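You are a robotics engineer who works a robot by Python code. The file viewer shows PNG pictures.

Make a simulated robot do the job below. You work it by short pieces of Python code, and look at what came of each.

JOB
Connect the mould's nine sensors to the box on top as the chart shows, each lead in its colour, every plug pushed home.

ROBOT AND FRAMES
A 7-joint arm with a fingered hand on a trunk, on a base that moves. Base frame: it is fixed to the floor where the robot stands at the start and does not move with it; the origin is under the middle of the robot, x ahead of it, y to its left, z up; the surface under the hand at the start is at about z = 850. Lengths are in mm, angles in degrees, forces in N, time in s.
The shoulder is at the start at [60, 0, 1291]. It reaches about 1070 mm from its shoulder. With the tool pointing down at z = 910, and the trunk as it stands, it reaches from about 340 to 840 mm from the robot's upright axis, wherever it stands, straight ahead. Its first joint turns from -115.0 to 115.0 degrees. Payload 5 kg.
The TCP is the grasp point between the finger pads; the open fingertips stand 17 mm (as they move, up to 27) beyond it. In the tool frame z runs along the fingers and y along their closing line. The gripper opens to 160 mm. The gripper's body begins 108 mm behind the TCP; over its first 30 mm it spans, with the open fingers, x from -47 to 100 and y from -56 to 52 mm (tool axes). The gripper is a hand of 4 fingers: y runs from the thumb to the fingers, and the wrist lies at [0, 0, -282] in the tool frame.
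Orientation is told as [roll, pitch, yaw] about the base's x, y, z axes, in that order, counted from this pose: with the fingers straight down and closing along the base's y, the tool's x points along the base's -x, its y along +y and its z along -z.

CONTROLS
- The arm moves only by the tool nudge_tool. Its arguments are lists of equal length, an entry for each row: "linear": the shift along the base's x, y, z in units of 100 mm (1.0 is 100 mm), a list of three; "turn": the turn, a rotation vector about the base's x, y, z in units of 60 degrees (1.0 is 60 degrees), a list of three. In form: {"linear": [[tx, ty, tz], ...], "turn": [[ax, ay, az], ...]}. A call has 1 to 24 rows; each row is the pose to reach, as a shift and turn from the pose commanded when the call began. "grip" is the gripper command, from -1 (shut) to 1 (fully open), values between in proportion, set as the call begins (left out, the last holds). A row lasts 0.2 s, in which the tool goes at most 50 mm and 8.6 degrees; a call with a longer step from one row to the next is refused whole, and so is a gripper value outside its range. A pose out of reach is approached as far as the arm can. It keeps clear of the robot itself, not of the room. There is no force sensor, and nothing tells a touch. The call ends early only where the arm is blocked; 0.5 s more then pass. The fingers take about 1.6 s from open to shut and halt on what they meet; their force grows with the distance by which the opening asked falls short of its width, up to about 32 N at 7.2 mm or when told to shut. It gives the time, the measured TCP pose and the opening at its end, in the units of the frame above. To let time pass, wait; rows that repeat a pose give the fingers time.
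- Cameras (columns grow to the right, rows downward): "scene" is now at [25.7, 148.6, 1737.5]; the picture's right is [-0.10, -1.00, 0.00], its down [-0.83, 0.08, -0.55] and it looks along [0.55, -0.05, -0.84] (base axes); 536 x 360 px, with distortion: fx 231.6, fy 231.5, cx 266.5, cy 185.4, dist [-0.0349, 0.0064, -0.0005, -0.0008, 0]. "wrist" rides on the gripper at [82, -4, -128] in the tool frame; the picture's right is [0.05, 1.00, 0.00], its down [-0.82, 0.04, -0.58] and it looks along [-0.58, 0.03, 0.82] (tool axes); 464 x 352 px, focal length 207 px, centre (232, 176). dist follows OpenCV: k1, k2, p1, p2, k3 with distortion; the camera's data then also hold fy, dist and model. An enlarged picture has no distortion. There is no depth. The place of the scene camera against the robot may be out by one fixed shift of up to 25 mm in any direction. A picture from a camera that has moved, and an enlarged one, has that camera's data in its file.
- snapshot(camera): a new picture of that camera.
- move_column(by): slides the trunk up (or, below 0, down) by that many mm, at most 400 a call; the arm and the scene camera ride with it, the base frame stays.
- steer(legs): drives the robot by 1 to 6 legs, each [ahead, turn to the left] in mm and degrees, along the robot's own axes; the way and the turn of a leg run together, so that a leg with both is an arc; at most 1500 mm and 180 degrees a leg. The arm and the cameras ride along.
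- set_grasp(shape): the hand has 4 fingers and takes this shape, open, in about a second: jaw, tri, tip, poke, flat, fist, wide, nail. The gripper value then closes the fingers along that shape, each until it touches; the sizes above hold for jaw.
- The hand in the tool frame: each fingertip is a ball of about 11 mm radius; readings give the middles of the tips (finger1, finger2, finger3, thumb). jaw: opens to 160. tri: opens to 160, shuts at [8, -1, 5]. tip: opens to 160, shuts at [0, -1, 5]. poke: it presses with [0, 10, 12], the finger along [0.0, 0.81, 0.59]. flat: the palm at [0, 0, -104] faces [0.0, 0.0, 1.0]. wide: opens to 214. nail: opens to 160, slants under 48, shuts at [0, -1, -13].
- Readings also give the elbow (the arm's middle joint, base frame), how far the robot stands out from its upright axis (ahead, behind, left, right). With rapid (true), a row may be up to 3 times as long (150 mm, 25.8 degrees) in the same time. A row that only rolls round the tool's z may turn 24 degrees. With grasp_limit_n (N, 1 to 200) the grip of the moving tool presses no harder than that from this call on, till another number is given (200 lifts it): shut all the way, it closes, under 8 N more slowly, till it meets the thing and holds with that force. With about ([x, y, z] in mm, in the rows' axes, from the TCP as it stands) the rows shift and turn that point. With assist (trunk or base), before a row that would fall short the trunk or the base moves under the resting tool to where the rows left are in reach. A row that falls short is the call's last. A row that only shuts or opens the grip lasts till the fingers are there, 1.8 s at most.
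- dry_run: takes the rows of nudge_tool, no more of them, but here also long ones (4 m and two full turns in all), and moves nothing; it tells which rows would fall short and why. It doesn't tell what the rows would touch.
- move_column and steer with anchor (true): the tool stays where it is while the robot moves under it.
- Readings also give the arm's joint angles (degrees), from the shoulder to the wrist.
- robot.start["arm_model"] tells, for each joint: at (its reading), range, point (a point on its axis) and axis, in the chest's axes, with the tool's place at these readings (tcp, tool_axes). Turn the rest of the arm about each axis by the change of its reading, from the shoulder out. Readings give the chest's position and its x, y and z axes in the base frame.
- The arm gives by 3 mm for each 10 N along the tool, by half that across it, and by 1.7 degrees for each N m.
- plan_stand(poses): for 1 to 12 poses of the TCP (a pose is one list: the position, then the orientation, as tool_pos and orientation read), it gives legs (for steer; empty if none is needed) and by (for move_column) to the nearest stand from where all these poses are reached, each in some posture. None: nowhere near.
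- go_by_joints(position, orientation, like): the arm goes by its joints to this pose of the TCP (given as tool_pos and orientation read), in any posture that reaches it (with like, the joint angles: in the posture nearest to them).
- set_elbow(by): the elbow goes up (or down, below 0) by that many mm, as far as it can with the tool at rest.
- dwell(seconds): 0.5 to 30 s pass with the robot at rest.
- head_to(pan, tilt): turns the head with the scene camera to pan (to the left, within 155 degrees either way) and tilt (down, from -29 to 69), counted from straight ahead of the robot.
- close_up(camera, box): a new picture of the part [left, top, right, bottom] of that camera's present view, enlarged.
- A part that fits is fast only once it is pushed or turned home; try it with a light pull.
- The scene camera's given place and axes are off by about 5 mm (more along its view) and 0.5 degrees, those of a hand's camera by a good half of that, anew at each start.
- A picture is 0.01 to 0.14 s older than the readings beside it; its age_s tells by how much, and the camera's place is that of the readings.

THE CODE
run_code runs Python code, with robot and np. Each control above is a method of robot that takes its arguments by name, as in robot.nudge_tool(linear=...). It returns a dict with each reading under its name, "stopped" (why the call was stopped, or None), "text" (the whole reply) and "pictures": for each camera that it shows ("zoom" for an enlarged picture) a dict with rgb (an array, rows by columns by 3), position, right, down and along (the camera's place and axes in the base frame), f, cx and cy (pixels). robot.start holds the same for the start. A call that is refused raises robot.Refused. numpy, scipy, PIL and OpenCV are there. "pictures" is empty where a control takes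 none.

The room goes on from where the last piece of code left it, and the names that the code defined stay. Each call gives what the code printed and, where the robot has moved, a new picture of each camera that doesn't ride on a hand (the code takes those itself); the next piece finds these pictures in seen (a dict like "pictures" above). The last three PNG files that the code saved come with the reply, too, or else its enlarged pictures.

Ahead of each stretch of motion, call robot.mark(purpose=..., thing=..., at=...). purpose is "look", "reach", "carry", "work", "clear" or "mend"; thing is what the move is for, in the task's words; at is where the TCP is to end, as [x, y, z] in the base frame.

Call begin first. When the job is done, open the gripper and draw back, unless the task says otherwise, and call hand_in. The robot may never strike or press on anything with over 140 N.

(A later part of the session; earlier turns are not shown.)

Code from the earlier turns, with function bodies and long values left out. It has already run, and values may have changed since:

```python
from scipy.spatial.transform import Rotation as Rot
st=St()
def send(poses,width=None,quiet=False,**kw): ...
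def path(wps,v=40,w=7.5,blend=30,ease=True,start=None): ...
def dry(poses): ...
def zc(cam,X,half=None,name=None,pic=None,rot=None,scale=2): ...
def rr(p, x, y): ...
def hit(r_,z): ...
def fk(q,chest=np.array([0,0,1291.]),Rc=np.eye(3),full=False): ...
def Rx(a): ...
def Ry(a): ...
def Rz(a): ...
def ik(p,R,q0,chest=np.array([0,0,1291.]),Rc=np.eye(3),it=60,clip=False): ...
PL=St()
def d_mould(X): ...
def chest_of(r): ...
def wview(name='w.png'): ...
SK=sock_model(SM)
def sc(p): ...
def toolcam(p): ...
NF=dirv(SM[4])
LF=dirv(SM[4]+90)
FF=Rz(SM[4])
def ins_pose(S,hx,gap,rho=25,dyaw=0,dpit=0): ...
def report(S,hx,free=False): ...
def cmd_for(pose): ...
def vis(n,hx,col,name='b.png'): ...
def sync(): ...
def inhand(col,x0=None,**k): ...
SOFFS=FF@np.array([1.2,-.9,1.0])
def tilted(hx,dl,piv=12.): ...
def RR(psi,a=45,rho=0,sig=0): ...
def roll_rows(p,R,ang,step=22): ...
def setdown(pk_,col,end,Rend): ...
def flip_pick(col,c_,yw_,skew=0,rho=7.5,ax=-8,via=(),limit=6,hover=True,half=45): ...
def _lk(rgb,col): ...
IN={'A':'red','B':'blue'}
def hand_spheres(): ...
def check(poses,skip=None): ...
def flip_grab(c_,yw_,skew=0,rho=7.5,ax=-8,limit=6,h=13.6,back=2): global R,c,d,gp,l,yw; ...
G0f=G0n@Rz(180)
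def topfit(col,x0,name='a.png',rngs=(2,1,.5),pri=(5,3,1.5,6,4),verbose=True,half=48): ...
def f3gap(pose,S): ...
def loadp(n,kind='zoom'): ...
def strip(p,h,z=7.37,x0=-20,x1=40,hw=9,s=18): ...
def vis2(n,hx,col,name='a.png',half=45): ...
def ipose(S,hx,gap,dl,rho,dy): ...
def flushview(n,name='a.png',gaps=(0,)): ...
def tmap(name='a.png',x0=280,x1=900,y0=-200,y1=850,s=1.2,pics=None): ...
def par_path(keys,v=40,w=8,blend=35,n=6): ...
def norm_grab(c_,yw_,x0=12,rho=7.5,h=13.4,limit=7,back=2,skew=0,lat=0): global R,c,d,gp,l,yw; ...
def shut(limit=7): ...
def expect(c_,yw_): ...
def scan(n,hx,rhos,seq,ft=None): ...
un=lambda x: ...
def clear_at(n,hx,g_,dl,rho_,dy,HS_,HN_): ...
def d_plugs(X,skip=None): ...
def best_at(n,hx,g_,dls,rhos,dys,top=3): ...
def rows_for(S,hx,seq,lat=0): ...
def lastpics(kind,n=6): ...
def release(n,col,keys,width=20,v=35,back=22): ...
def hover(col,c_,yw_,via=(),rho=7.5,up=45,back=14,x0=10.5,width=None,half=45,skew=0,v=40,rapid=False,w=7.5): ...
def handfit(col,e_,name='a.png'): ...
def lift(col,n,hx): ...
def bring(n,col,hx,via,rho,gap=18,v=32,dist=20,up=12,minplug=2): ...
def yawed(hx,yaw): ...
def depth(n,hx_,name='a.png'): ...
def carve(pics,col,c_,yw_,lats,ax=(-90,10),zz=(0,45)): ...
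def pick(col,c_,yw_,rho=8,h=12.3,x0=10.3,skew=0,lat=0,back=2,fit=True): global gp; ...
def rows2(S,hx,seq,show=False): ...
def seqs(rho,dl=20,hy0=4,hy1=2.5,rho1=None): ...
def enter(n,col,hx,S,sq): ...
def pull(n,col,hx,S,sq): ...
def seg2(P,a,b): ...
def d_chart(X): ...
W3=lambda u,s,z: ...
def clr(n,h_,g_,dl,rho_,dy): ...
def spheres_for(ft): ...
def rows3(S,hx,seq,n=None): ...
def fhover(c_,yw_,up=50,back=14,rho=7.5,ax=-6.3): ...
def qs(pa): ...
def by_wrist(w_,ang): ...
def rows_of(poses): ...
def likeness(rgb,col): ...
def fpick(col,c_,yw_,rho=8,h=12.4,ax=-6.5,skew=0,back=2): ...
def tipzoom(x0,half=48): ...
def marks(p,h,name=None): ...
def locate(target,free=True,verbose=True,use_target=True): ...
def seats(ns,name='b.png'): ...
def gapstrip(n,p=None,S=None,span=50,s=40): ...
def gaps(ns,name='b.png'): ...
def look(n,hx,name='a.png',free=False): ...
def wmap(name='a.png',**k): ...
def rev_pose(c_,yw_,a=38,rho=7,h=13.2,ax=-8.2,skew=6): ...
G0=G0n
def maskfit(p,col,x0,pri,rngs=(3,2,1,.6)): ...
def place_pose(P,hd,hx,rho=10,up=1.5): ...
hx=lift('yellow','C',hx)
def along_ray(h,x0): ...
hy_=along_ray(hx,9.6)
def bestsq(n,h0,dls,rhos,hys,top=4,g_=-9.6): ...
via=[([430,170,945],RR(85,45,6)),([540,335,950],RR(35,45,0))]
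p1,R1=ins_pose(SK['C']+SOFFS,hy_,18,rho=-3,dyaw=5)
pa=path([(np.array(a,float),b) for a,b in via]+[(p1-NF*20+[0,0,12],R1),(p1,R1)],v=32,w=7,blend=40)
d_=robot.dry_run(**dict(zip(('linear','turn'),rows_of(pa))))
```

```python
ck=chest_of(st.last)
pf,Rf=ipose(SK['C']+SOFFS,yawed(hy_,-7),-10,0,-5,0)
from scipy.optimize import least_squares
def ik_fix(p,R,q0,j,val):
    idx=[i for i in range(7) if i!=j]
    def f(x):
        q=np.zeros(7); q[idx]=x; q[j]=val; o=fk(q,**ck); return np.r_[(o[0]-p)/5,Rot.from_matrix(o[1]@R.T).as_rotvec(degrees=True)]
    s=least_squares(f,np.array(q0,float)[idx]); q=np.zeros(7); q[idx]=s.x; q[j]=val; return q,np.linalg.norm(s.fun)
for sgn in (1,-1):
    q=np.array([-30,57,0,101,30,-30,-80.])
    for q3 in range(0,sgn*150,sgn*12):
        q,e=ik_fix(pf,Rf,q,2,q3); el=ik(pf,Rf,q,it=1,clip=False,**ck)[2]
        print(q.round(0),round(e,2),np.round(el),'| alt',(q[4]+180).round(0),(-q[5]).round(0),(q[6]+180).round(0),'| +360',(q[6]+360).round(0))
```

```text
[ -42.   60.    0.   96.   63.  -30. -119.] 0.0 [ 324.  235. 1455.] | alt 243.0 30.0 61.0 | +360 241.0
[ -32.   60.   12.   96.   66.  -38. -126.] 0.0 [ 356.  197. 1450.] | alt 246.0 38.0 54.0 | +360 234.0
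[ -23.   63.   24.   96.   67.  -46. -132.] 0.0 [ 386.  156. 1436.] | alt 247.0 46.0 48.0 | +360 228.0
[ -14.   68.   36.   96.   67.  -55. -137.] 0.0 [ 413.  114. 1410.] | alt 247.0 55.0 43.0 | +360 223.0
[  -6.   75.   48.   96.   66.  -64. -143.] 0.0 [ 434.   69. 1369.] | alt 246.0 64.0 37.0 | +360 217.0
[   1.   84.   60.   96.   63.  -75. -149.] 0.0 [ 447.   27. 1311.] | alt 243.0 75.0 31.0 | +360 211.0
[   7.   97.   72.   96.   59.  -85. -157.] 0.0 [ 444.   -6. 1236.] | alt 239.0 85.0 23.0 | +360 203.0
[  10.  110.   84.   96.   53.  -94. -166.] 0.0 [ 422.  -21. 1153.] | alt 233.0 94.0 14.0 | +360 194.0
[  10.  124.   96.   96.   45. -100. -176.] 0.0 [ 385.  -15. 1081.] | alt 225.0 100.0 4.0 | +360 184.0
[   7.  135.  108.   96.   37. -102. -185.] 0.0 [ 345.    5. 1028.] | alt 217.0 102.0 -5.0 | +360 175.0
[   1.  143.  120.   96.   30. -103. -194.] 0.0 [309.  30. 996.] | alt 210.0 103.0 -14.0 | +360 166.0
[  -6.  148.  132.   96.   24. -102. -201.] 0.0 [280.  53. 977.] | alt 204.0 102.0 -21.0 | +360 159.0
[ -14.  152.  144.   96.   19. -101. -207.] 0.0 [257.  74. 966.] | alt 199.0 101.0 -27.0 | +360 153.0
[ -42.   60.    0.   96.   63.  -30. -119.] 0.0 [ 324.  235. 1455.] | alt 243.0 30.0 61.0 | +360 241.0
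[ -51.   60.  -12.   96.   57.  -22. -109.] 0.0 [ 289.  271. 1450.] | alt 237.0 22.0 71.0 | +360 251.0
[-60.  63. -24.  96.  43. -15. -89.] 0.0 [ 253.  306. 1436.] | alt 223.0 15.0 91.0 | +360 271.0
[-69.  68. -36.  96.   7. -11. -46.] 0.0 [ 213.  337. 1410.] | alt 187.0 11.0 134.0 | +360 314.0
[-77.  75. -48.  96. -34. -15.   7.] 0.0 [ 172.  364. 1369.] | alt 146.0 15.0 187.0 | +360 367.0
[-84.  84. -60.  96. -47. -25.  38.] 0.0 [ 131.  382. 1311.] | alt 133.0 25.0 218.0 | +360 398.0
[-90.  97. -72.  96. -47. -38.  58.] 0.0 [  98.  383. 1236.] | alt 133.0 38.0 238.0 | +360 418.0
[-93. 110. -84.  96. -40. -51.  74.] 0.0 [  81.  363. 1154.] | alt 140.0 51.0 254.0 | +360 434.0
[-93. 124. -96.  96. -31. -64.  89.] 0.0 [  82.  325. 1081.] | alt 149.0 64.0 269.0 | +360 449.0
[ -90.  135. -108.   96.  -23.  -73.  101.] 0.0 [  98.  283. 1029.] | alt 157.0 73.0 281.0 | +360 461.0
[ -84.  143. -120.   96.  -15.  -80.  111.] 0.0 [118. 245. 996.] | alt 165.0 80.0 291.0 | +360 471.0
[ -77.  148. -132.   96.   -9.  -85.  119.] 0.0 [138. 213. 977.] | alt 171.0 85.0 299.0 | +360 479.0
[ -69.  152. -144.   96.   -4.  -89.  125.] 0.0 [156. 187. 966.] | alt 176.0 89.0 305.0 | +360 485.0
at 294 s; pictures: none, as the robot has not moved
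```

```python
sync()
S0=SK['C']+SOFFS
seqC=[(3,0,4,-4,0,None,0),(-3,0,5,-5,0,None,0),(-9,-3,8,-6,0,-8,0),(-19,-3,8,-6,0,-8,0)]
rw=rows3(S0,hy_,seqC)
print(dry(pa+rw))
for extra in ([(-19,10,8,-6,0,-8,0)],[(-19,0,12,-12,0,-8,0)],[(-19,-10,0,5,0,-8,0)]):
    print(dry(pa+rw+rows3(S0,hy_,extra)).split('fingertips')[0])
Q=qs(pa+rw); 
for q in Q[::2]: print(q.round(0),np.round(fk(q,full=True,**ck)[2][3]))
```

```text
every row is in reach
fingertips at the last pose, as now bent (base frame): [[630.0, 490.0, 882.0], [665.0, 417.0, 921.0], [671.0, 510.0, 921.0], [672.0, 388.0, 926.0]]
every row is in reach

every row is in reach

every row is in reach

[ 70.  94.  62. 118. 141. -67.  29.] [ 225. -349. 1247.]
[ 70.  91.  64. 124. 133. -51.  41.] [ 228. -350. 1266.]
[ 65.  84.  63. 130. 118. -31.  59.] [ 258. -334. 1312.]
[ 56.  82.  61. 134.  71. -23. 115.] [ 302. -302. 1330.]
[ 53.  98.  69. 135.  56. -50. 146.] [ 317. -283. 1225.]
[ 43. 107.  73. 132.  50. -72. 170.] [ 356. -221. 1172.]
[  32.  132.   87.  124.   46. -100.  172.] [ 323. -120. 1033.]
[  12.  147.  110.  110.   34. -110.  172.] [287.  -8. 977.]
[   0.  147.  121.  100.   27. -107.  172.] [286.  33. 979.]
[   0.  144.  121.   97.   29. -105.  168.] [302.  32. 991.]
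[  -1.  141.  123.   93.   35. -104.  164.] [ 320.   38. 1006.]
at 294 s; pictures: scene
```

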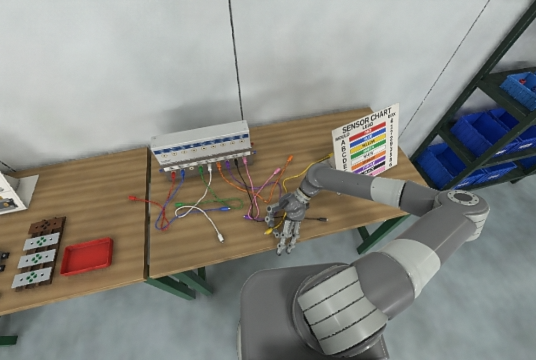

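```python
robot.mark(purpose='carry',thing='yellow plug to socket C',at=list(map(float,p1)))
r=send(pa,quiet=True); print('w',r['width'],r['fingertips'],r['joint angles'],r['elbow'])
h2=inhand('yellow',hx); S=locate('C'); hy2=along_ray(h2,9.6+(h2[0]-hx[0])*.5); report(S,hy2,True); sync(); wview()
tmap('c.png',280,860,-320,760,1.0)
```

```text
w 3.1 [[29.5, 92.8, 5.4], [0.9, 12.9, -10.6], [-30.1, 94.4, 4.6], [-0.3, -18.0, -12.9]] [-78.3, 70.9, -43.8, 100.1, 164.9, 11.7, 157.5] [161.3, 361.6, 1391.0]
in hand [12.19, -3.0, -1.27, 0.84, -0.45] sd [0.37, 0.04, 0.08, 0.18, 0.12] res 0.18 44 18 34
socket C shift [1.18, -0.85, 1.42, 0.04, -0.03, 0.12] sd [0.15, 0.05, 0.04] {'1': (10, [-1.4, 1.1]), 'C': (16, [-0.9, 1.6]), '3': (12, [-1.0, 1.0]), '4': (48, [-0.7, 1.0]), 'F': (44, [-0.2, 1.5]), 'G': (36, [0.2, 1.5]), '7': (48, [0.2, 0.8]), 'H': (26, [0.7, 1.4])}
tip-socket (in,left,up) [-19.3  -0.9  -1.9] yaw 3.2 pitch -0.6 give [-0.5  0.2 -0. ] [-0.0, 0.03, -0.02] w 3.1
at 300 s; pictures: scene, a.png, w.png, c.png
```

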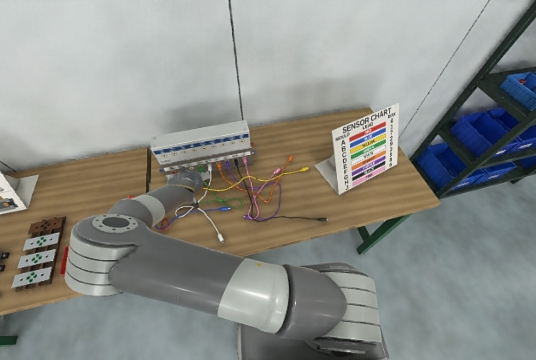

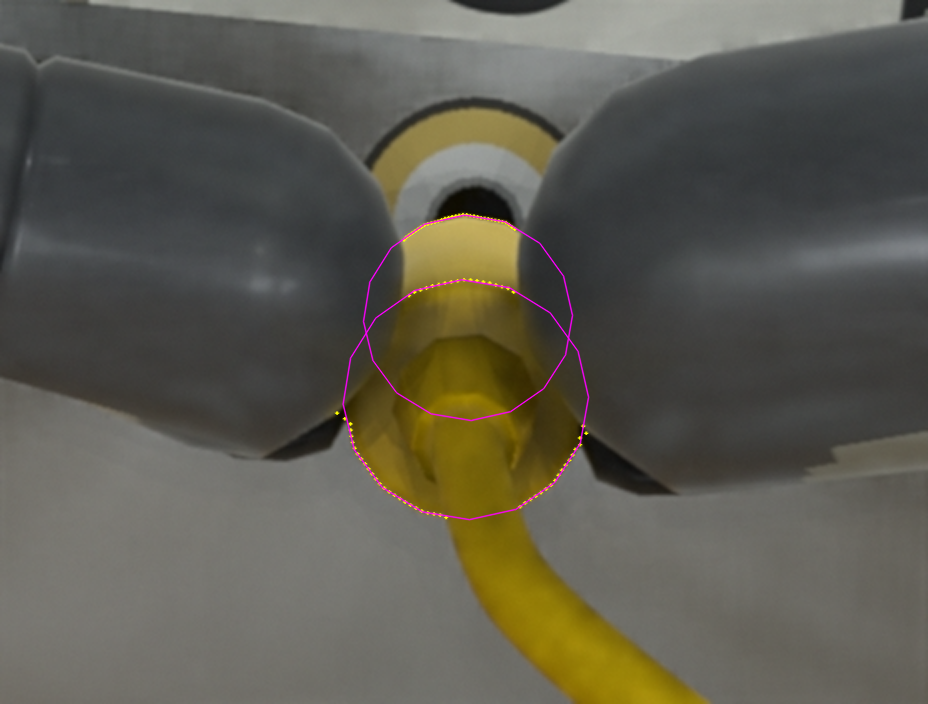

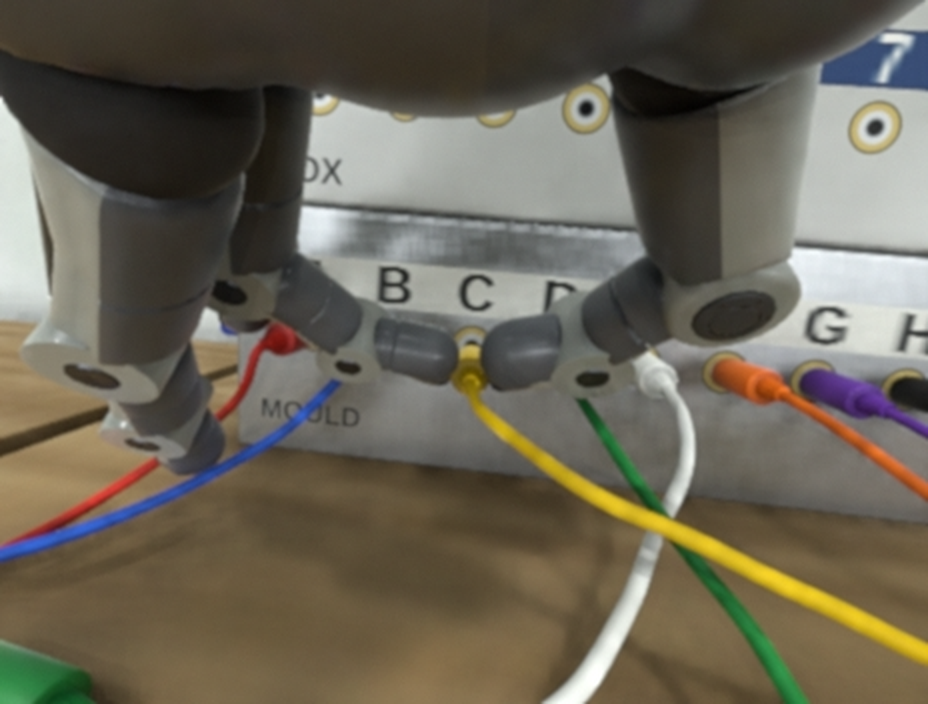

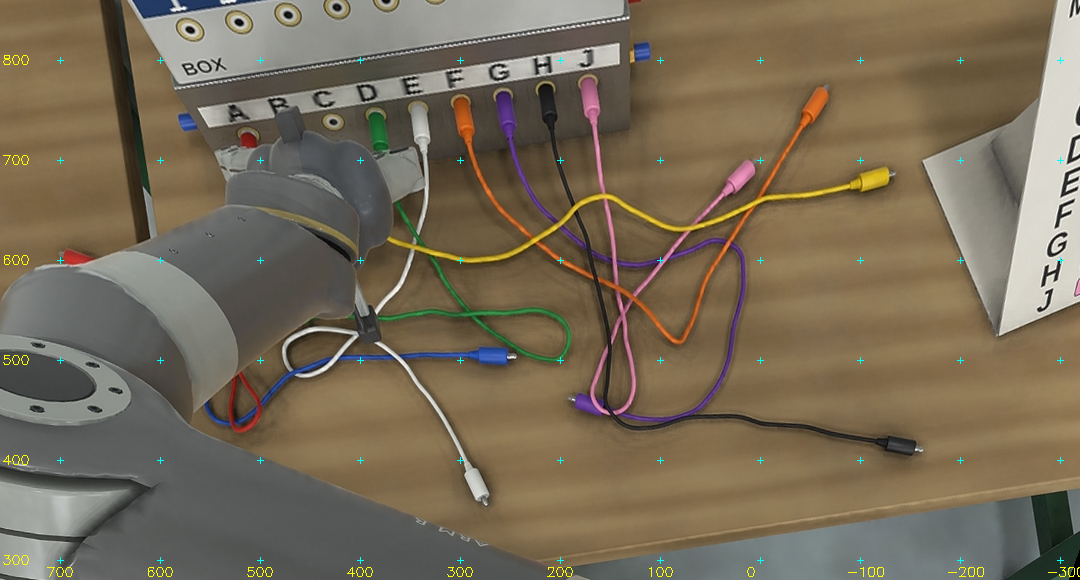

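```python
hy_=along_ray(h2,11.6); print(hy_); HS_,HN_=hand_spheres()
for dl in (-5,0,5): bestsq('C',hy_,[dl],range(-12,5,1),[3,4,5,6,7],top=2)
e1=[(10,0,4,-3.5,0,None,0),(3,0,4.5,-4,0,None,0),(0,0,4.5,-4,0,None,0),(-2.8,0,4.5,-4,0,None,0)]
e2=[(-4.5,0,5.3,-4,0,-2,0),(-6.5,0,6,-4,0,-4.5,0),(-9,0,6,-4,0,-6,0),(-12.5,0,6,-4,0,-6,0),(-16,0,6,-4,0,-6,0),(-18.5,0,6,-4,0,-6,0)]
rw=rows3(S,hy_,e1+e2,'C'); print(dry(rw)); print(qs(rw).round(0))
```

```text
[11.6 -3.  -1.1  0.8 -0.4]
(-1.1, -5, -3, 7, {'f1': 20.5, 'f2': -0.7, 'f3': 6.0, 'th': -0.5, 'm': -0.1, 't': 28.2})
(-1.1, -5, -2, 7, {'f1': 19.5, 'f2': -0.1, 'f3': 6.8, 'th': -1.1, 'm': -0.1, 't': 29.8})
(-1.1, 0, -2, 7, {'f1': 20.3, 'f2': -0.9, 'f3': 7.5, 'th': -1.1, 'm': 1.5, 't': 27.2})
(-1.3, 0, -2, 6, {'f1': 19.7, 'f2': -1.3, 'f3': 7.3, 'th': -0.7, 'm': -0.3, 't': 27.2})
(-1.4, 5, -1, 6, {'f1': 19.5, 'f2': -1.4, 'f3': 9.0, 'th': -1.1, 'm': 1.5, 't': 26.5})
(-1.5, 5, -2, 7, {'f1': 21.3, 'f2': -1.5, 'f3': 8.1, 'th': -1.0, 'm': 3.2, 't': 24.7})
10 {'f1': 30.8, 'f2': 13.4, 'f3': 3.7, 'th': 10.3, 'm': 15.8, 't': 25.0}
3 {'f1': 26.8, 'f2': 7.1, 'f3': 3.1, 'th': 5.3, 'm': 9.6, 't': 24.2}
0 {'f1': 24.9, 'f2': 4.4, 'f3': 3.1, 'th': 3.7, 'm': 6.6, 't': 24.2}
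-2.8 {'f1': 23.3, 'f2': 2.0, 'f3': 3.1, 'th': 2.6, 'm': 3.8, 't': 24.2}
-4.5 {'f1': 23.4, 'f2': 1.1, 'f3': 4.2, 'th': 2.4, 'm': 3.6, 't': 24.1}
-6.5 {'f1': 23.2, 'f2': -0.2, 'f3': 5.1, 'th': 2.1, 'm': 2.8, 't': 24.0}
-9 {'f1': 22.0, 'f2': -2.0, 'f3': 5.8, 'th': 0.7, 'm': 0.3, 't': 24.0}
-12.5 {'f1': 21.7, 'f2': -2.3, 'f3': 5.8, 'th': 0.5, 'm': -0.2, 't': 24.0}
-16 {'f1': 21.7, 'f2': -2.3, 'f3': 5.8, 'th': 0.5, 'm': -0.2, 't': 24.0}
-18.5 {'f1': 21.7, 'f2': -2.3, 'f3': 5.8, 'th': 0.5, 'm': -0.2, 't': 24.0}
every row is in reach
fingertips at the last pose, as now bent (base frame): [[634.0, 490.0, 885.0], [663.0, 417.0, 923.0], [674.0, 505.0, 927.0], [669.0, 388.0, 927.0]]
[[-77.  71. -44. 100. 164.  13. 156.]
 [-76.  71. -44.  98. 163.  12. 156.]
 [-76.  71. -43.  98. 163.  12. 156.]
 [-76.  71. -43.  97. 162.  12. 156.]
 [-75.  71. -43.  97. 162.  13. 155.]
 [-75.  71. -43.  97. 161.  13. 155.]
 [-74.  71. -43.  97. 161.  13. 155.]
 [-74.  71. -42.  96. 161.  12. 155.]
 [-73.  71. -42.  95. 160.  12. 155.]
 [-73.  71. -42.  95. 160.  12. 155.]]
at 300 s; pictures: scene
```

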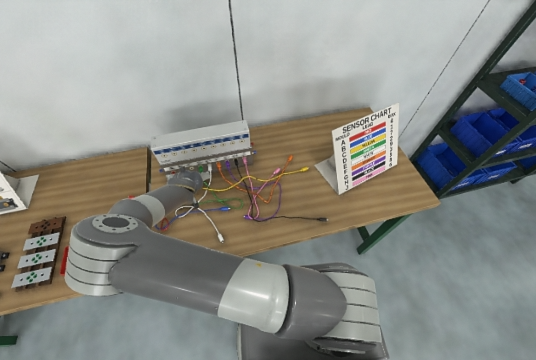

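```python
e1=[(10,0,4,-2.5,0,None,0),(3,0,4.5,-2,0,None,0),(0,0,4.5,-2,0,None,0),(-2.8,0,4.5,-2,0,None,0)]
robot.mark(purpose='work',thing='push yellow plug into socket C',at=list(map(float,SK['C']-NF*25)))
send(rows3(S,hy_,e1),quiet=True); print(st.last['joint angles'])
h3=vis('C',h2,'yellow'); look('C',hy_)
```

```text
[-74.9, 70.5, -42.7, 98.6, 161.8, 14.8, 155.4]
in hand [12.07, -2.83, -1.3, 1.75, -0.4] sd [0.38, 0.04, 0.08, 0.18, 0.12] res 0.16 45 19 34
   tip-socket [ 2.4 -0.  -0. ] yaw 6.5 pitch -0.2 give by sight [-2.4 -0.1 -1.3] by reading [-2.1 -0.8 -0.1] w 2.6
   tip-socket [ 2.  -0.6  0.1] yaw 5.6 pitch -0.2 give [-1.7 -1.  -0.1] w 2.6
at 302 s; pictures: scene, b.png, a.png
```

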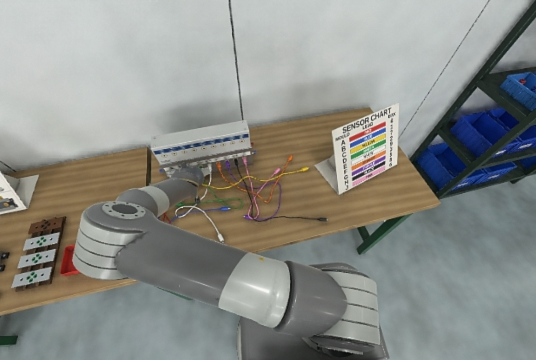

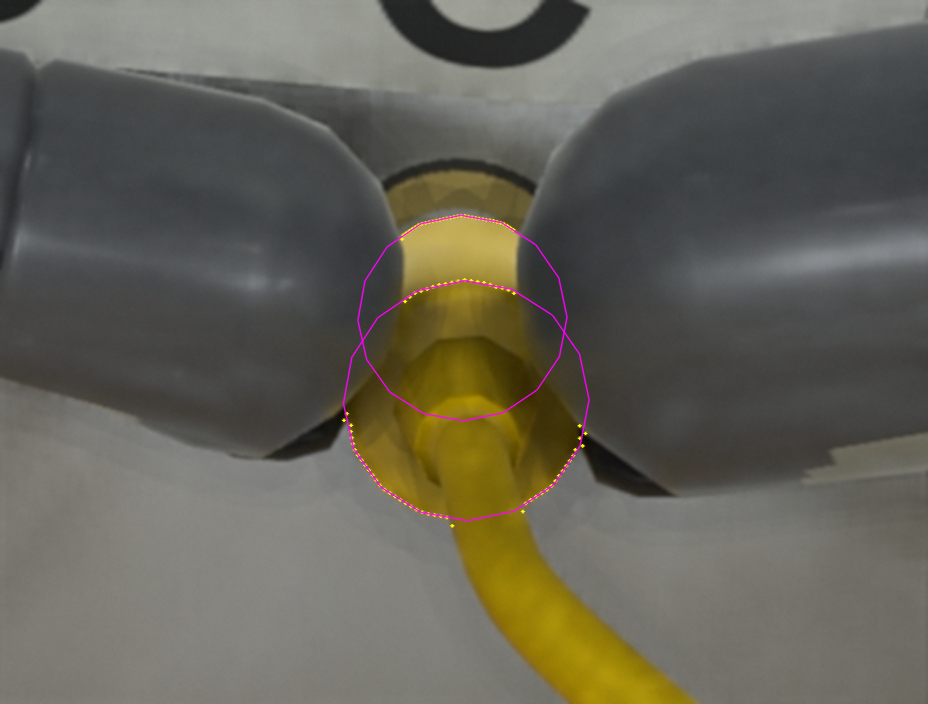

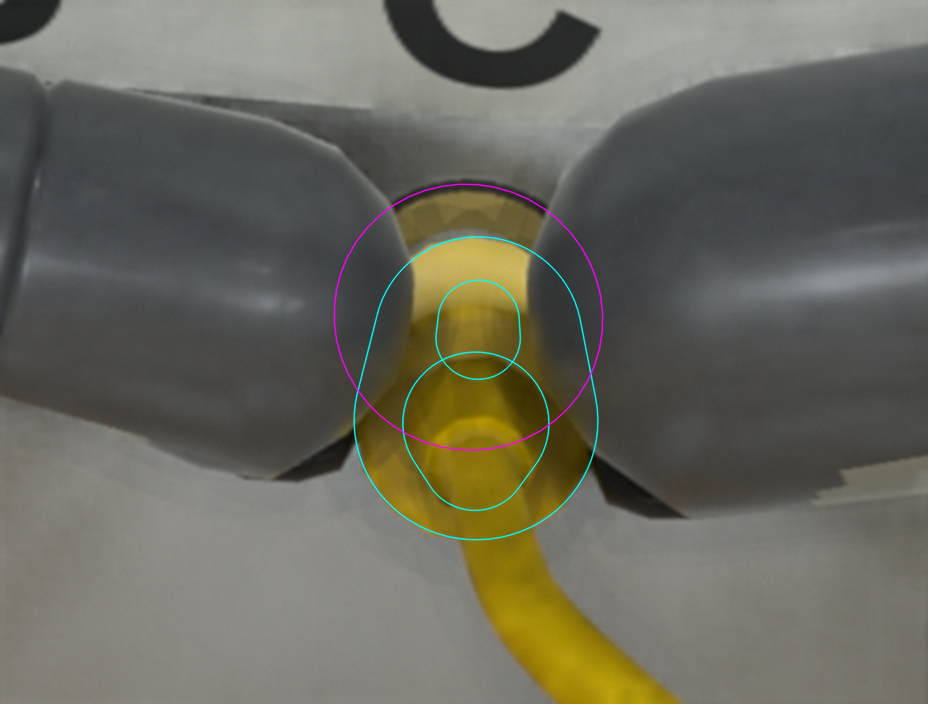

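```python
e2=[(-3.8,.5,5,-2,0,-.5,.1),(-4.8,1.2,5.6,-2,0,-2.8,.3),(-5.8,2,6.3,-2,0,-5,.5),(-7,3,7,-2,0.1,-7,.8),(-10,3,7,-2,0.3,-7,.9)]
rw=rows3(S,hy_,e2,'C'); print(dry(rw).split('fingertips')[0])
send(rw,quiet=True); print(st.last['joint angles'])
h3=vis('C',tilted(yawed(h2,-6),3),'yellow'); depth('C',hy_)
```

```text
-3.8 {'f1': 22.2, 'f2': 2.3, 'f3': 6.1, 'th': 1.0, 'm': 3.5, 't': 28.2}
-4.8 {'f1': 22.5, 'f2': 1.8, 'f3': 7.0, 'th': 0.9, 'm': 3.9, 't': 27.8}
-5.8 {'f1': 23.0, 'f2': 1.3, 'f3': 7.8, 'th': 0.8, 'm': 4.4, 't': 27.3}
-7 {'f1': 23.3, 'f2': 0.7, 'f3': 8.6, 'th': 0.4, 'm': 4.7, 't': 26.6}
-10 {'f1': 21.9, 'f2': -1.2, 'f3': 8.6, 'th': -1.0, 'm': 2.2, 't': 26.6}
every row is in reach

[-77.2, 73.5, -45.7, 99.3, 163.0, 19.5, 153.9]
in hand [9.92, -3.65, -0.58, -2.11, 0.51] sd [0.48, 0.07, 0.11, 0.35, 0.2] res 0.3 44 8 19
   tip-socket [3.8 0.5 3.5] yaw 5.0 pitch 3.6 give by sight [-6.  -2.1 -0.7] by reading [-4.2 -2.4  0.6] w 1.8
   nails from socket [-28.9  -2.2   1. ] depth 5.7 give by reading [-3.8 -2.5  0.6] w 1.8 f 6.9
at 303 s; pictures: scene, b.png, a.png
```

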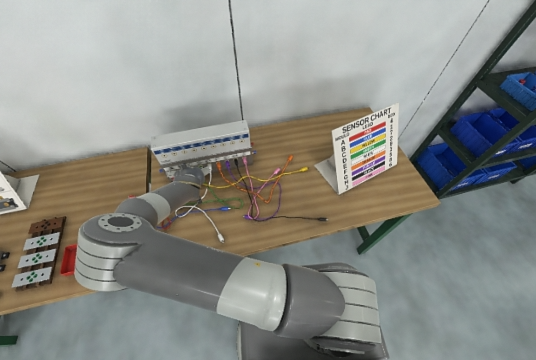

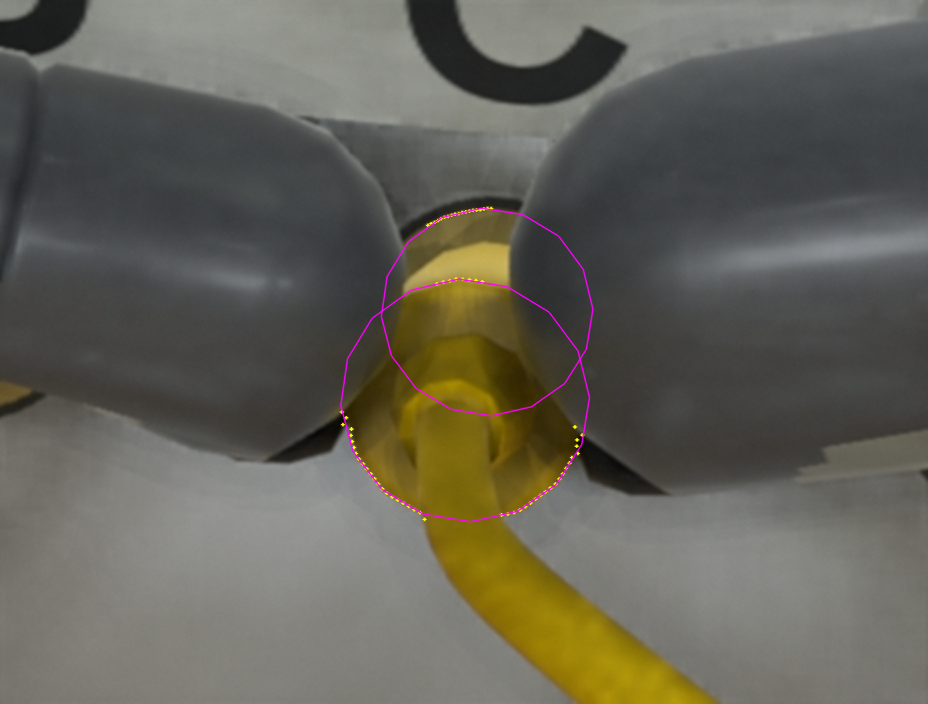

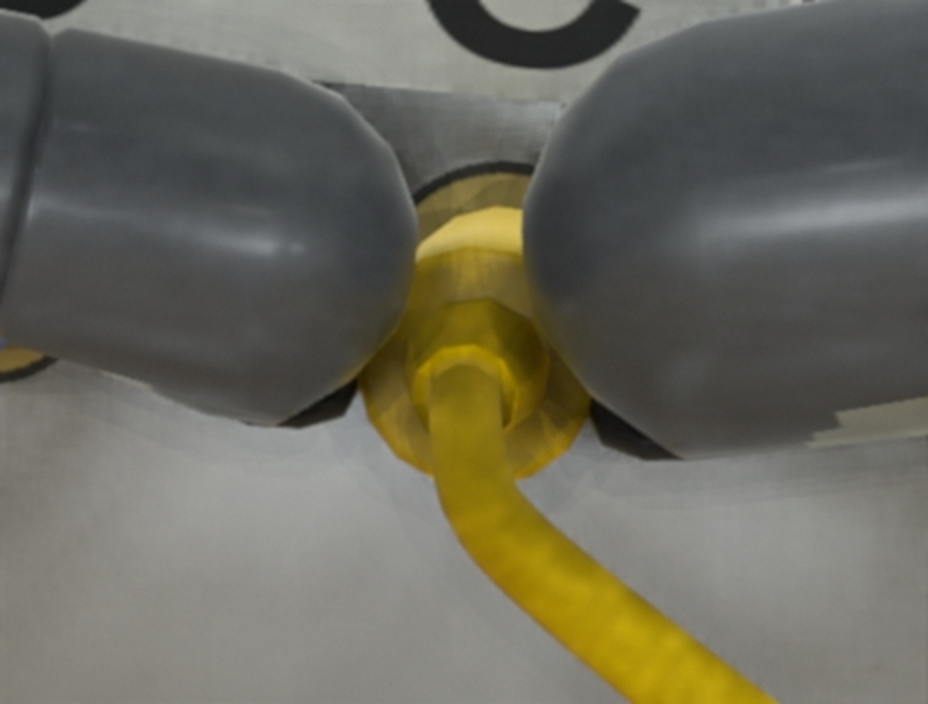

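```python
e3=[(-11.5,3,7,-2,0.,-7,2.6),(-14,3,7,-2,-.2,-7,3.4),(-16.5,3,7,-2,-.4,-7,4.)]
rw=rows3(S,hy_,e3); print(dry(rw).split('fingertips')[0])
send(rw,quiet=True); print(st.last['joint angles'],st.last['fingertips'])
depth('C',hy_); wview()
```

```text
every row is in reach

[-76.6, 73.4, -45.3, 98.2, 162.8, 18.6, 154.0] [[29.9, 95.0, 3.4], [0.3, 11.3, -10.5], [-29.8, 96.0, 5.6], [-0.8, -17.1, -13.7]]
   nails from socket [-24.7   0.    1.1] depth 9.9 give by reading [-7.  -3.1  1. ] w 2.0 f 2.7
at 304 s; pictures: scene, a.png, w.png
```

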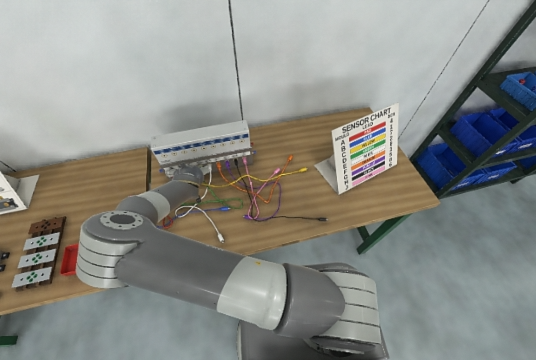

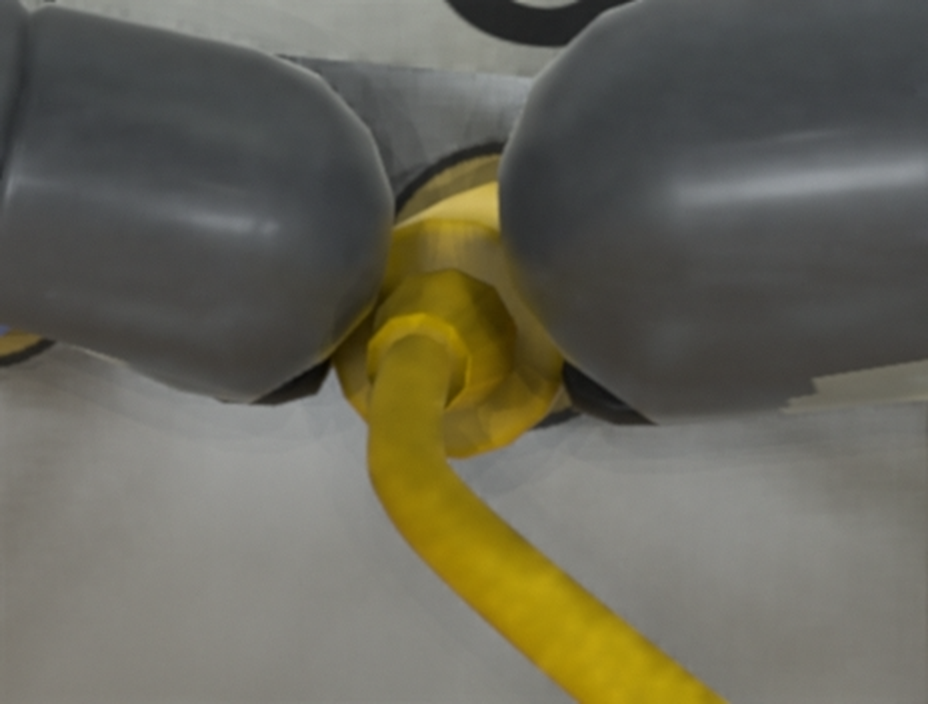

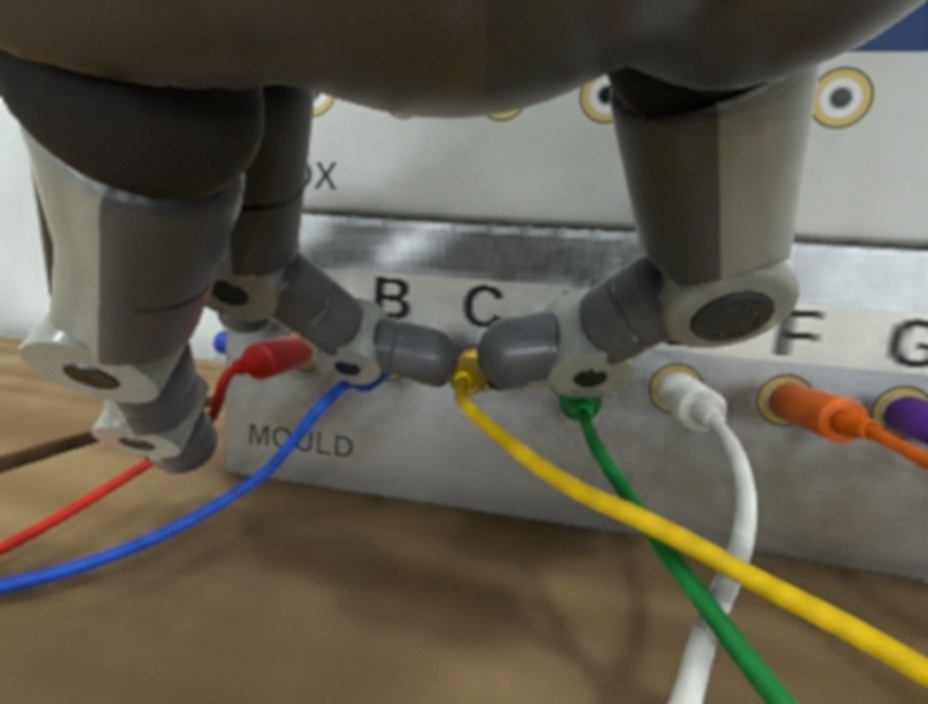

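```python
send(rows3(S,hy_,[(-19,3,7,-2,-.7,-7,4.6)]),quiet=True); depth('C',hy_,name=None)
robot.mark(purpose='work',thing='light pull on yellow plug in socket C',at=list(map(float,SK['C']-NF*26)))
send(rows3(S,hy_,[(-14,3,7,-2,-.3,-7,2.6),(-8.6,3,7,-2,0.2,-7,0.5)]),quiet=True); depth('C',hy_); print(st.last['fingertips'])
IN['C']='yellow'
locate('C',free=False,verbose=False,use_target=False); gaps('AEFGHJ')
```

```text
nails from socket [-24.6   0.1   0.9] depth 10.0 give by reading [-9.7 -4.   1.2] w 2.1 f 2.6
   nails from socket [-24.9  -0.6   1.1] depth 9.7 give by reading [ 1.1 -0.6  0.6] w 0.9 f 3.2
[[29.9, 95.0, 3.4], [0.5, 12.6, -9.8], [-29.8, 96.0, 5.6], [-0.9, -16.1, -14.6]]
gaps (mm, view from the axis) {'A': (4.37, 31), 'E': (-0.4, 21), 'F': (2.25, 31), 'G': (1.27, 39)}
at 305 s; pictures: scene, a.png, b.png
```

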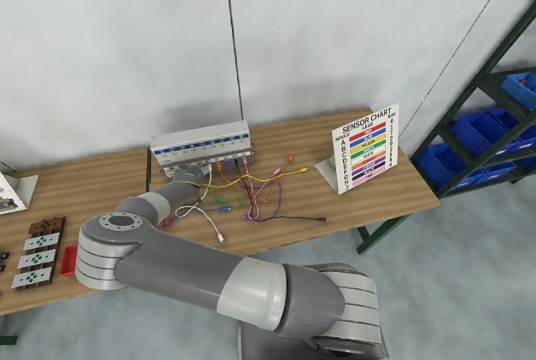

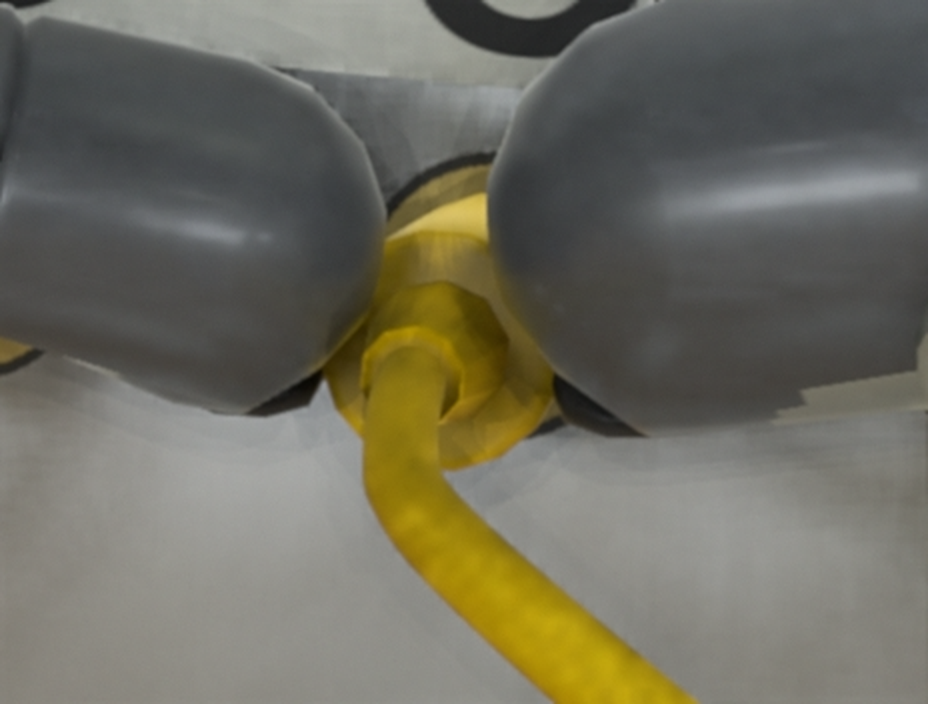

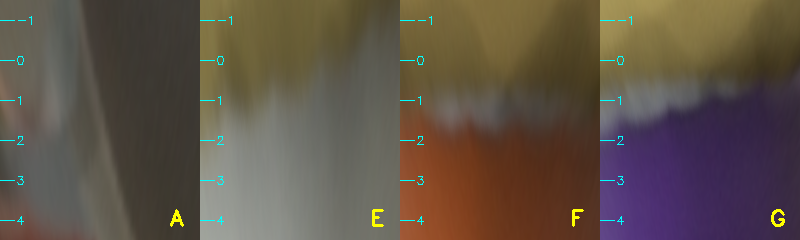

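```python
def ang_of(R_,g=(15,45,0,0)):
    s=least_squares(lambda x:Rot.from_matrix(RR(x[0],x[1],x[2],g[3])@R_.T).as_rotvec(degrees=True),g[:3]); return tuple(s.x)+(g[3],)
a0=ang_of(st.R); print(a0,st.p)
def strad(S,x0=19,y=1.,z=-1.,adv=0,hy=0,rho=0,dl=0):
    """flipped hand, nails astride the sleeve; adv: mm beyond the place where they touch a seated plug"""
    Rw=FF@Rx(-rho)@Rz(-hy)@Ry(dl); face=S-NF*PL.L
    return face+NF*adv-Rw@np.array([x0-PL.L/2,y,z]),Rw@G0f
pD,RD=strad(SK['D'])
aD=ang_of(RD,(9,45,0,-180)); print(aD,pD)
k0=(st.p-NF*24+[0,0,28],a0)
keys=[k0,(np.array([610,392,985.]),(a0[0],45,0,-35)),(np.array([600,372,995.]),(12,45,0,-135)),(pD-NF*22+[0,0,38],aD)]
s0=(st.p-NF*5+[0,0,4],st.R)
keep=(st.p,st.R); st.p=k0[0]
pflip=par_path(keys,v=30,w=12,blend=20); st.p=keep[0]
pa=[s0,(st.p-NF*13+[0,0,14],st.R),(k0[0],st.R)]+pflip
keepl=st.last; st.last=dict(keepl); st.last['fingertips']=[[30,124,-5],[0,15,-12],[-30,124,-5],[0,-19,-14]]
lin,tur=rows_of(pa); b=check(pa[1:]); st.last=keepl
print(len(pa),qs(pa)[::3].round(0))
```

```text
(np.float64(15.787464195294739), np.float64(48.20501132623571), np.float64(-2.4032838394268285), 0) [664.5 405.5 915.8]
(np.float64(8.77326096777975), np.float64(45.000000000492946), np.float64(4.80683497650956e-10), -180) [664.  361.4 914.3]
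clearance {'table': (39.4, 'f1', 0), 'mould': (21.6, 'f3', 0), 'chart': (396.3, 'f3', 17), 'plugs': (9.0, 'th', 0)} rows 18 | every row is in reach
19 [[-78.  73. -46. 100. 163.  20. 154.]
 [-81.  68. -48. 106. 159.  20. 150.]
 [-86.  64. -53. 112. 140.  22. 133.]
 [-92.  70. -61. 113. 128.  28. 114.]
 [-97.  78. -68. 114. 119.  35.  91.]
 [-98.  88. -73. 113. 115.  42.  64.]
 [-96.  98. -77. 108. 115.  47.  42.]]
at 305 s; pictures: scene
```

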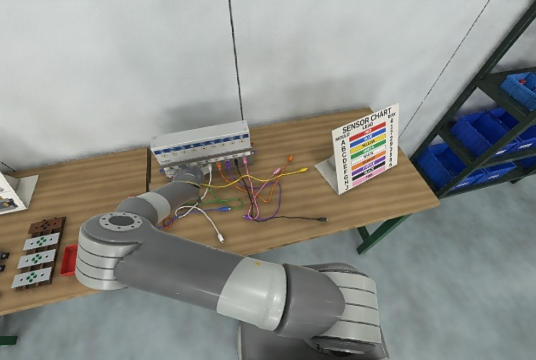

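```python
def strad(S,x0=19,y=1.,z=-1.,adv=0,hy=0,rho=0,dl=0,dz=0,lat=0):
    """flipped hand, nails astride the sleeve; adv: mm beyond the place where they touch a seated plug"""
    Rw=FF@Rx(-rho)@Rz(-hy)@Ry(-dl); face=S-NF*PL.L
    return face+NF*adv+LF*lat+[0,0,dz]-Rw@np.array([x0-PL.L/2,y,z]),Rw@G0f
robot.mark(purpose='clear',thing='yellow plug in socket C',at=list(map(float,k0[0])))
r=send([(st.p,st.R)],width=12,quiet=True); print(r['width'],r['fingertips'])
r=send(pa[:3],quiet=True)
robot.mark(purpose='reach',thing='green plug in socket D, to press it home',at=list(map(float,pD)))
r=send(pa[3:],width=3,rapid=True,quiet=True); G0=G0f; print(r['width'],r['fingertips'],r['joint angles'],r['elbow'])
S=locate('D'); gaps('ABCDEFGHJ'); wview()
zc('wrist',st.p,half=45,name='a.png');
```

```text
13.0 [[29.4, 125.6, -15.9], [0.3, 16.6, -11.8], [-30.2, 124.5, -13.9], [-0.3, -19.4, -14.6]]
0.0 [[29.5, 94.6, 4.3], [-0.2, 6.4, -12.8], [-30.8, 94.9, 3.8], [0.2, -9.9, -16.0]] [-95.7, 98.4, -77.2, 107.9, 114.9, 47.2, 41.2] [59.8, 383.3, 1226.0]
socket D shift [0.34, 0.64, -0.41, -0.05, -0.0, -0.04] sd [0.03, 0.02, 0.05] {'A': (33, [0.0, 0.4]), 'B': (30, [0.3, 0.3]), 'C': (45, [0.5, 0.3]), 'D': (30, [0.7, 0.2]), '4': (32, [0.8, -0.1]), 'E': (48, [0.8, 0.3]), '5': (38, [0.9, -0.1]), 'F': (39, [0.9, 0.2]), '6': (48, [1.0, -0.0]), 'G': (14, [1.0, 0.3]), 'H': (12, [1.0, 0.1]), 'J': (29, [1.2, 0.3])}
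gaps (mm, view from the axis) {'A': (3.22, 68), 'B': (1.1, 66), 'C': (-0.93, 65), 'D': (2.6, 65), 'E': (1.1, 65), 'F': (1.1, 67), 'G': (1.1, 68), 'H': (2.05, 70), 'J': (0.42, 72)}
at 311 s; pictures: scene, b.png, w.png, a.png
```

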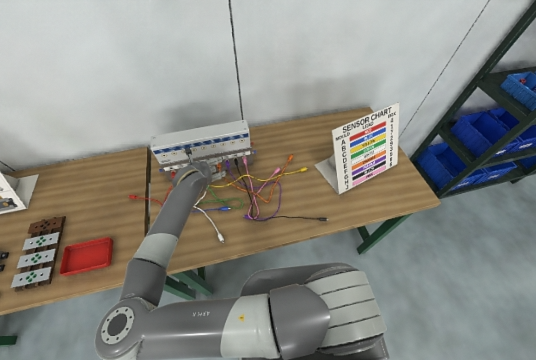

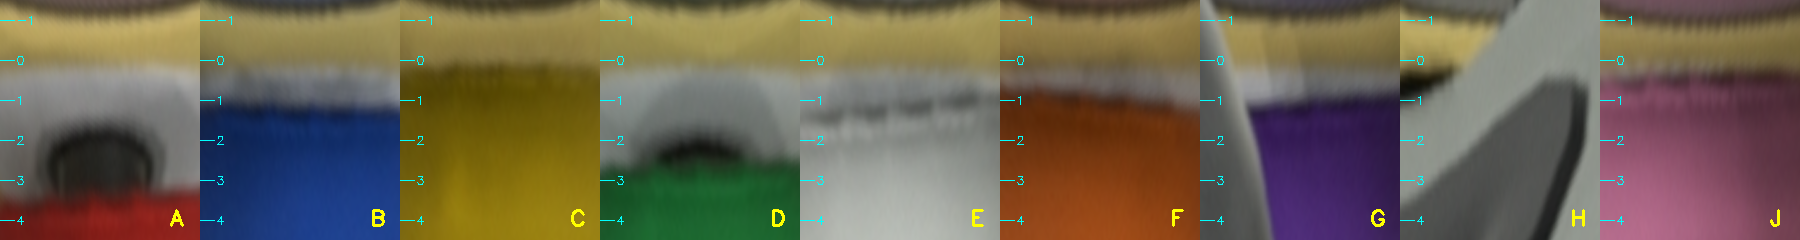

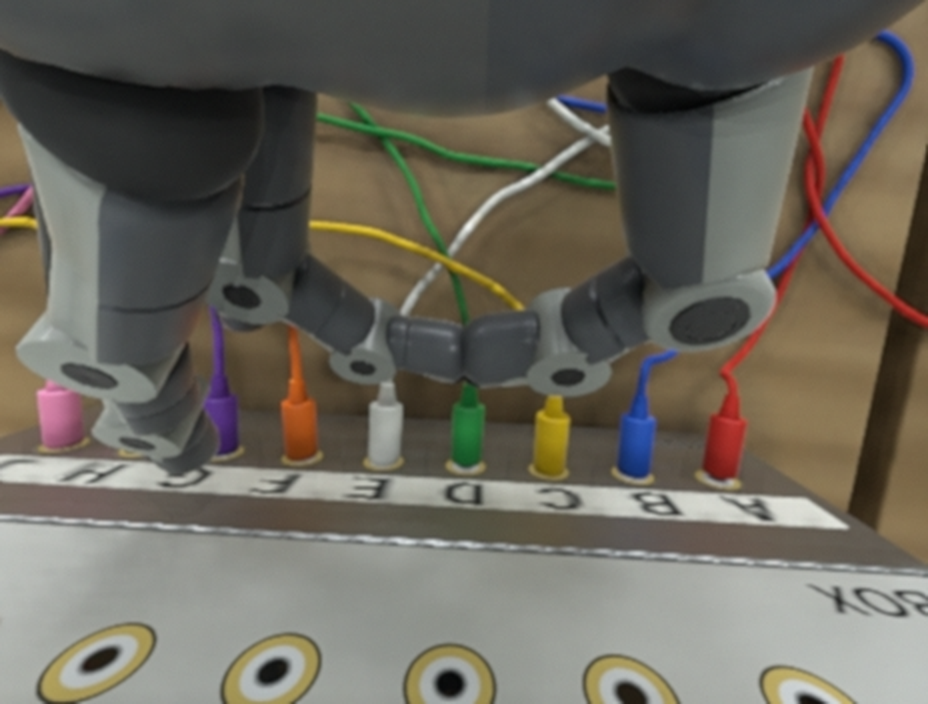

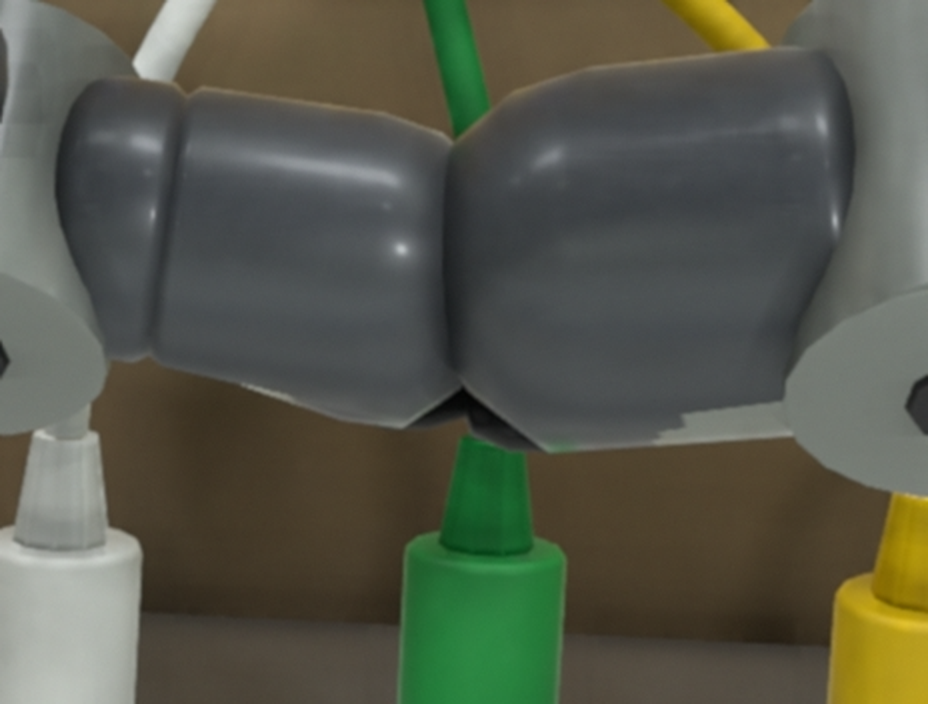

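```python
p=toolcam(zc('wrist',st.p,half=45))
for uv in ((465,415),(400,428),(545,450)):
    X=hit(rr(p,*uv),2.) ; print(uv,X)
SS={k:v.copy() for k,v in st.SS.items()}; sync()
GAP=dict(A=3.2,B=1.1,C=0,D=2.6,E=1.1,F=1.1,G=1.1,H=.2,J=.4)
SP=dict(y=2.3,z=-.3,hy=3)
def astride(n,first=False):
    g=cmd_for(strad(SS[n],adv=-GAP[n]-1.5,**SP))
    return [(g[0]-NF*5+[0,0,22],g[1]),(g[0]-NF*1.5+[0,0,8],g[1]),(g[0]+[0,0,1.5],g[1]),g]
w_=astride('A'); pa=path([w_[0]],v=40)+w_[1:]
keepl=st.last; st.last=dict(keepl); st.last['fingertips']=[[30,124.5,-15],[0,15.5,-12],[-30,124.5,-14],[0,-18.4,-14.6]]
HS_,HN_=hand_spheres(); b=check(pa,skip='A')
st.last['fingertips']=[[30,95,4],[0,10,-12],[-30,95,4],[0,-15,-15]]; b2=check([strad(SS['A'],**SP)],skip='A');b2=check([strad(SS['D'],**SP)]*2,skip='D')
HS_,HN_=hand_spheres()
for n in 'ABDEFG':
    p_,R_=strad(SS[n],**SP); X=p_+HS_[:,:3]@R_.T; dd=d_plugs(X,n)-HS_[:,3]; print(n,{k:round(float(dd[HN_==k].min()),1) for k in('f1','f2','f3','th')},round(float((d_mould(X)-HS_[:,3]).min()),1))
st.last=keepl
print(dry(pa+[strad(SS[n],adv=7,**SP) for n in 'ABDEFG']))
```

```text
(465, 415) [2.5 1.3 2. ]
(400, 428) [ 3.6 -3.2  2. ]
(545, 450) [4.7 7.1 2. ]
clearance {'table': (41.8, 'f3', 7), 'mould': (22.4, 'f1', 7), 'chart': (404.6, 'f3', 0), 'plugs': (6.9, 'f2', 7)} rows 8 | every row is in reach
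clearance {'table': (29.8, 'f3', 0), 'mould': (2.7, 'f1', 0), 'chart': (479.2, 'f3', 0), 'plugs': (3.9, 'f2', 0)} rows 1 | every row is in reach
clearance {'table': (29.9, 'f3', 0), 'mould': (2.7, 'f1', 0), 'chart': (417.8, 'f3', 1), 'plugs': (2.1, 'th', 0)} rows 2 | every row is in reach
A {'f1': 5.7, 'f2': 3.9, 'f3': 21.4, 'th': 38.5} 2.7
B {'f1': 5.7, 'f2': 4.0, 'f3': 21.4, 'th': 2.0} 2.7
D {'f1': 5.8, 'f2': 4.1, 'f3': 21.4, 'th': 2.1} 2.7
E {'f1': 5.8, 'f2': 4.1, 'f3': 21.4, 'th': 2.2} 2.8
F {'f1': 5.8, 'f2': 4.1, 'f3': 21.3, 'th': 2.2} 2.8
G {'f1': 5.8, 'f2': 4.2, 'f3': 21.3, 'th': 2.3} 2.8
every row is in reach
fingertips at the last pose, as now bent (base frame): [[723.0, 152.0, 932.0], [681.0, 236.0, 923.0], [680.0, 147.0, 890.0], [677.0, 253.0, 925.0]]
at 311 s; pictures: scene, 2270_zoom.png
```

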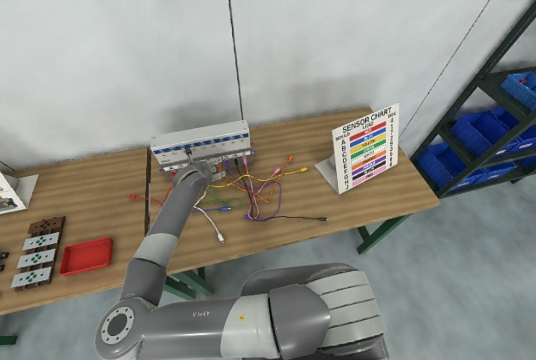

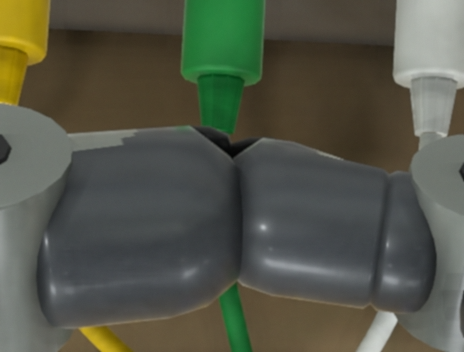

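```python
SP=dict(x0=17.3,y=2.,z=-.3,hy=4)
w_=astride('A'); pa=path([w_[0]],v=45)+w_[1:]
robot.mark(purpose='reach',thing='red plug in socket A, to press it home',at=list(map(float,w_[-1][0])))
r=send(pa,width=10,quiet=True); print(r['width'],r['fingertips'],r['joint angles'])
def topv(n,name='a.png',half=50,others=''):
    S_=locate(n,free=False,verbose=False,use_target=False); Rw=st.tR@G0.T; N=st.tp+Rw@np.array([3.5,2,-.3])
    print('   notch from the seated rear face',((N-S_)@FF+[PL.L,0,0]).round(1),'give',((st.tp-st.p-st.dp)@FF).round(1),'w',st.last['width'],'spare',f3gap((st.tp,st.tR),S_))
    gaps(n+others); zc('wrist',S_-NF*22,half=half,name=name)
topv('A',others='BC')
```

```text
8.9 [[29.9, 124.6, -15.3], [0.2, 16.4, -12.2], [-29.7, 125.0, -14.8], [0.2, -18.2, -14.6]] [-93.8, 99.1, -75.4, 85.2, 86.7, 34.6, 84.6]
   notch from the seated rear face [-4.4 -0.3  0.2] give [ 0.4 -0.5  0.5] w 8.9 spare (np.float64(23.5), np.float64(-127.0))
gaps (mm, view from the axis) {'A': (3.15, 65), 'B': (1.02, 66), 'C': (-0.85, 68)}
at 313 s; pictures: scene, b.png, a.png
```

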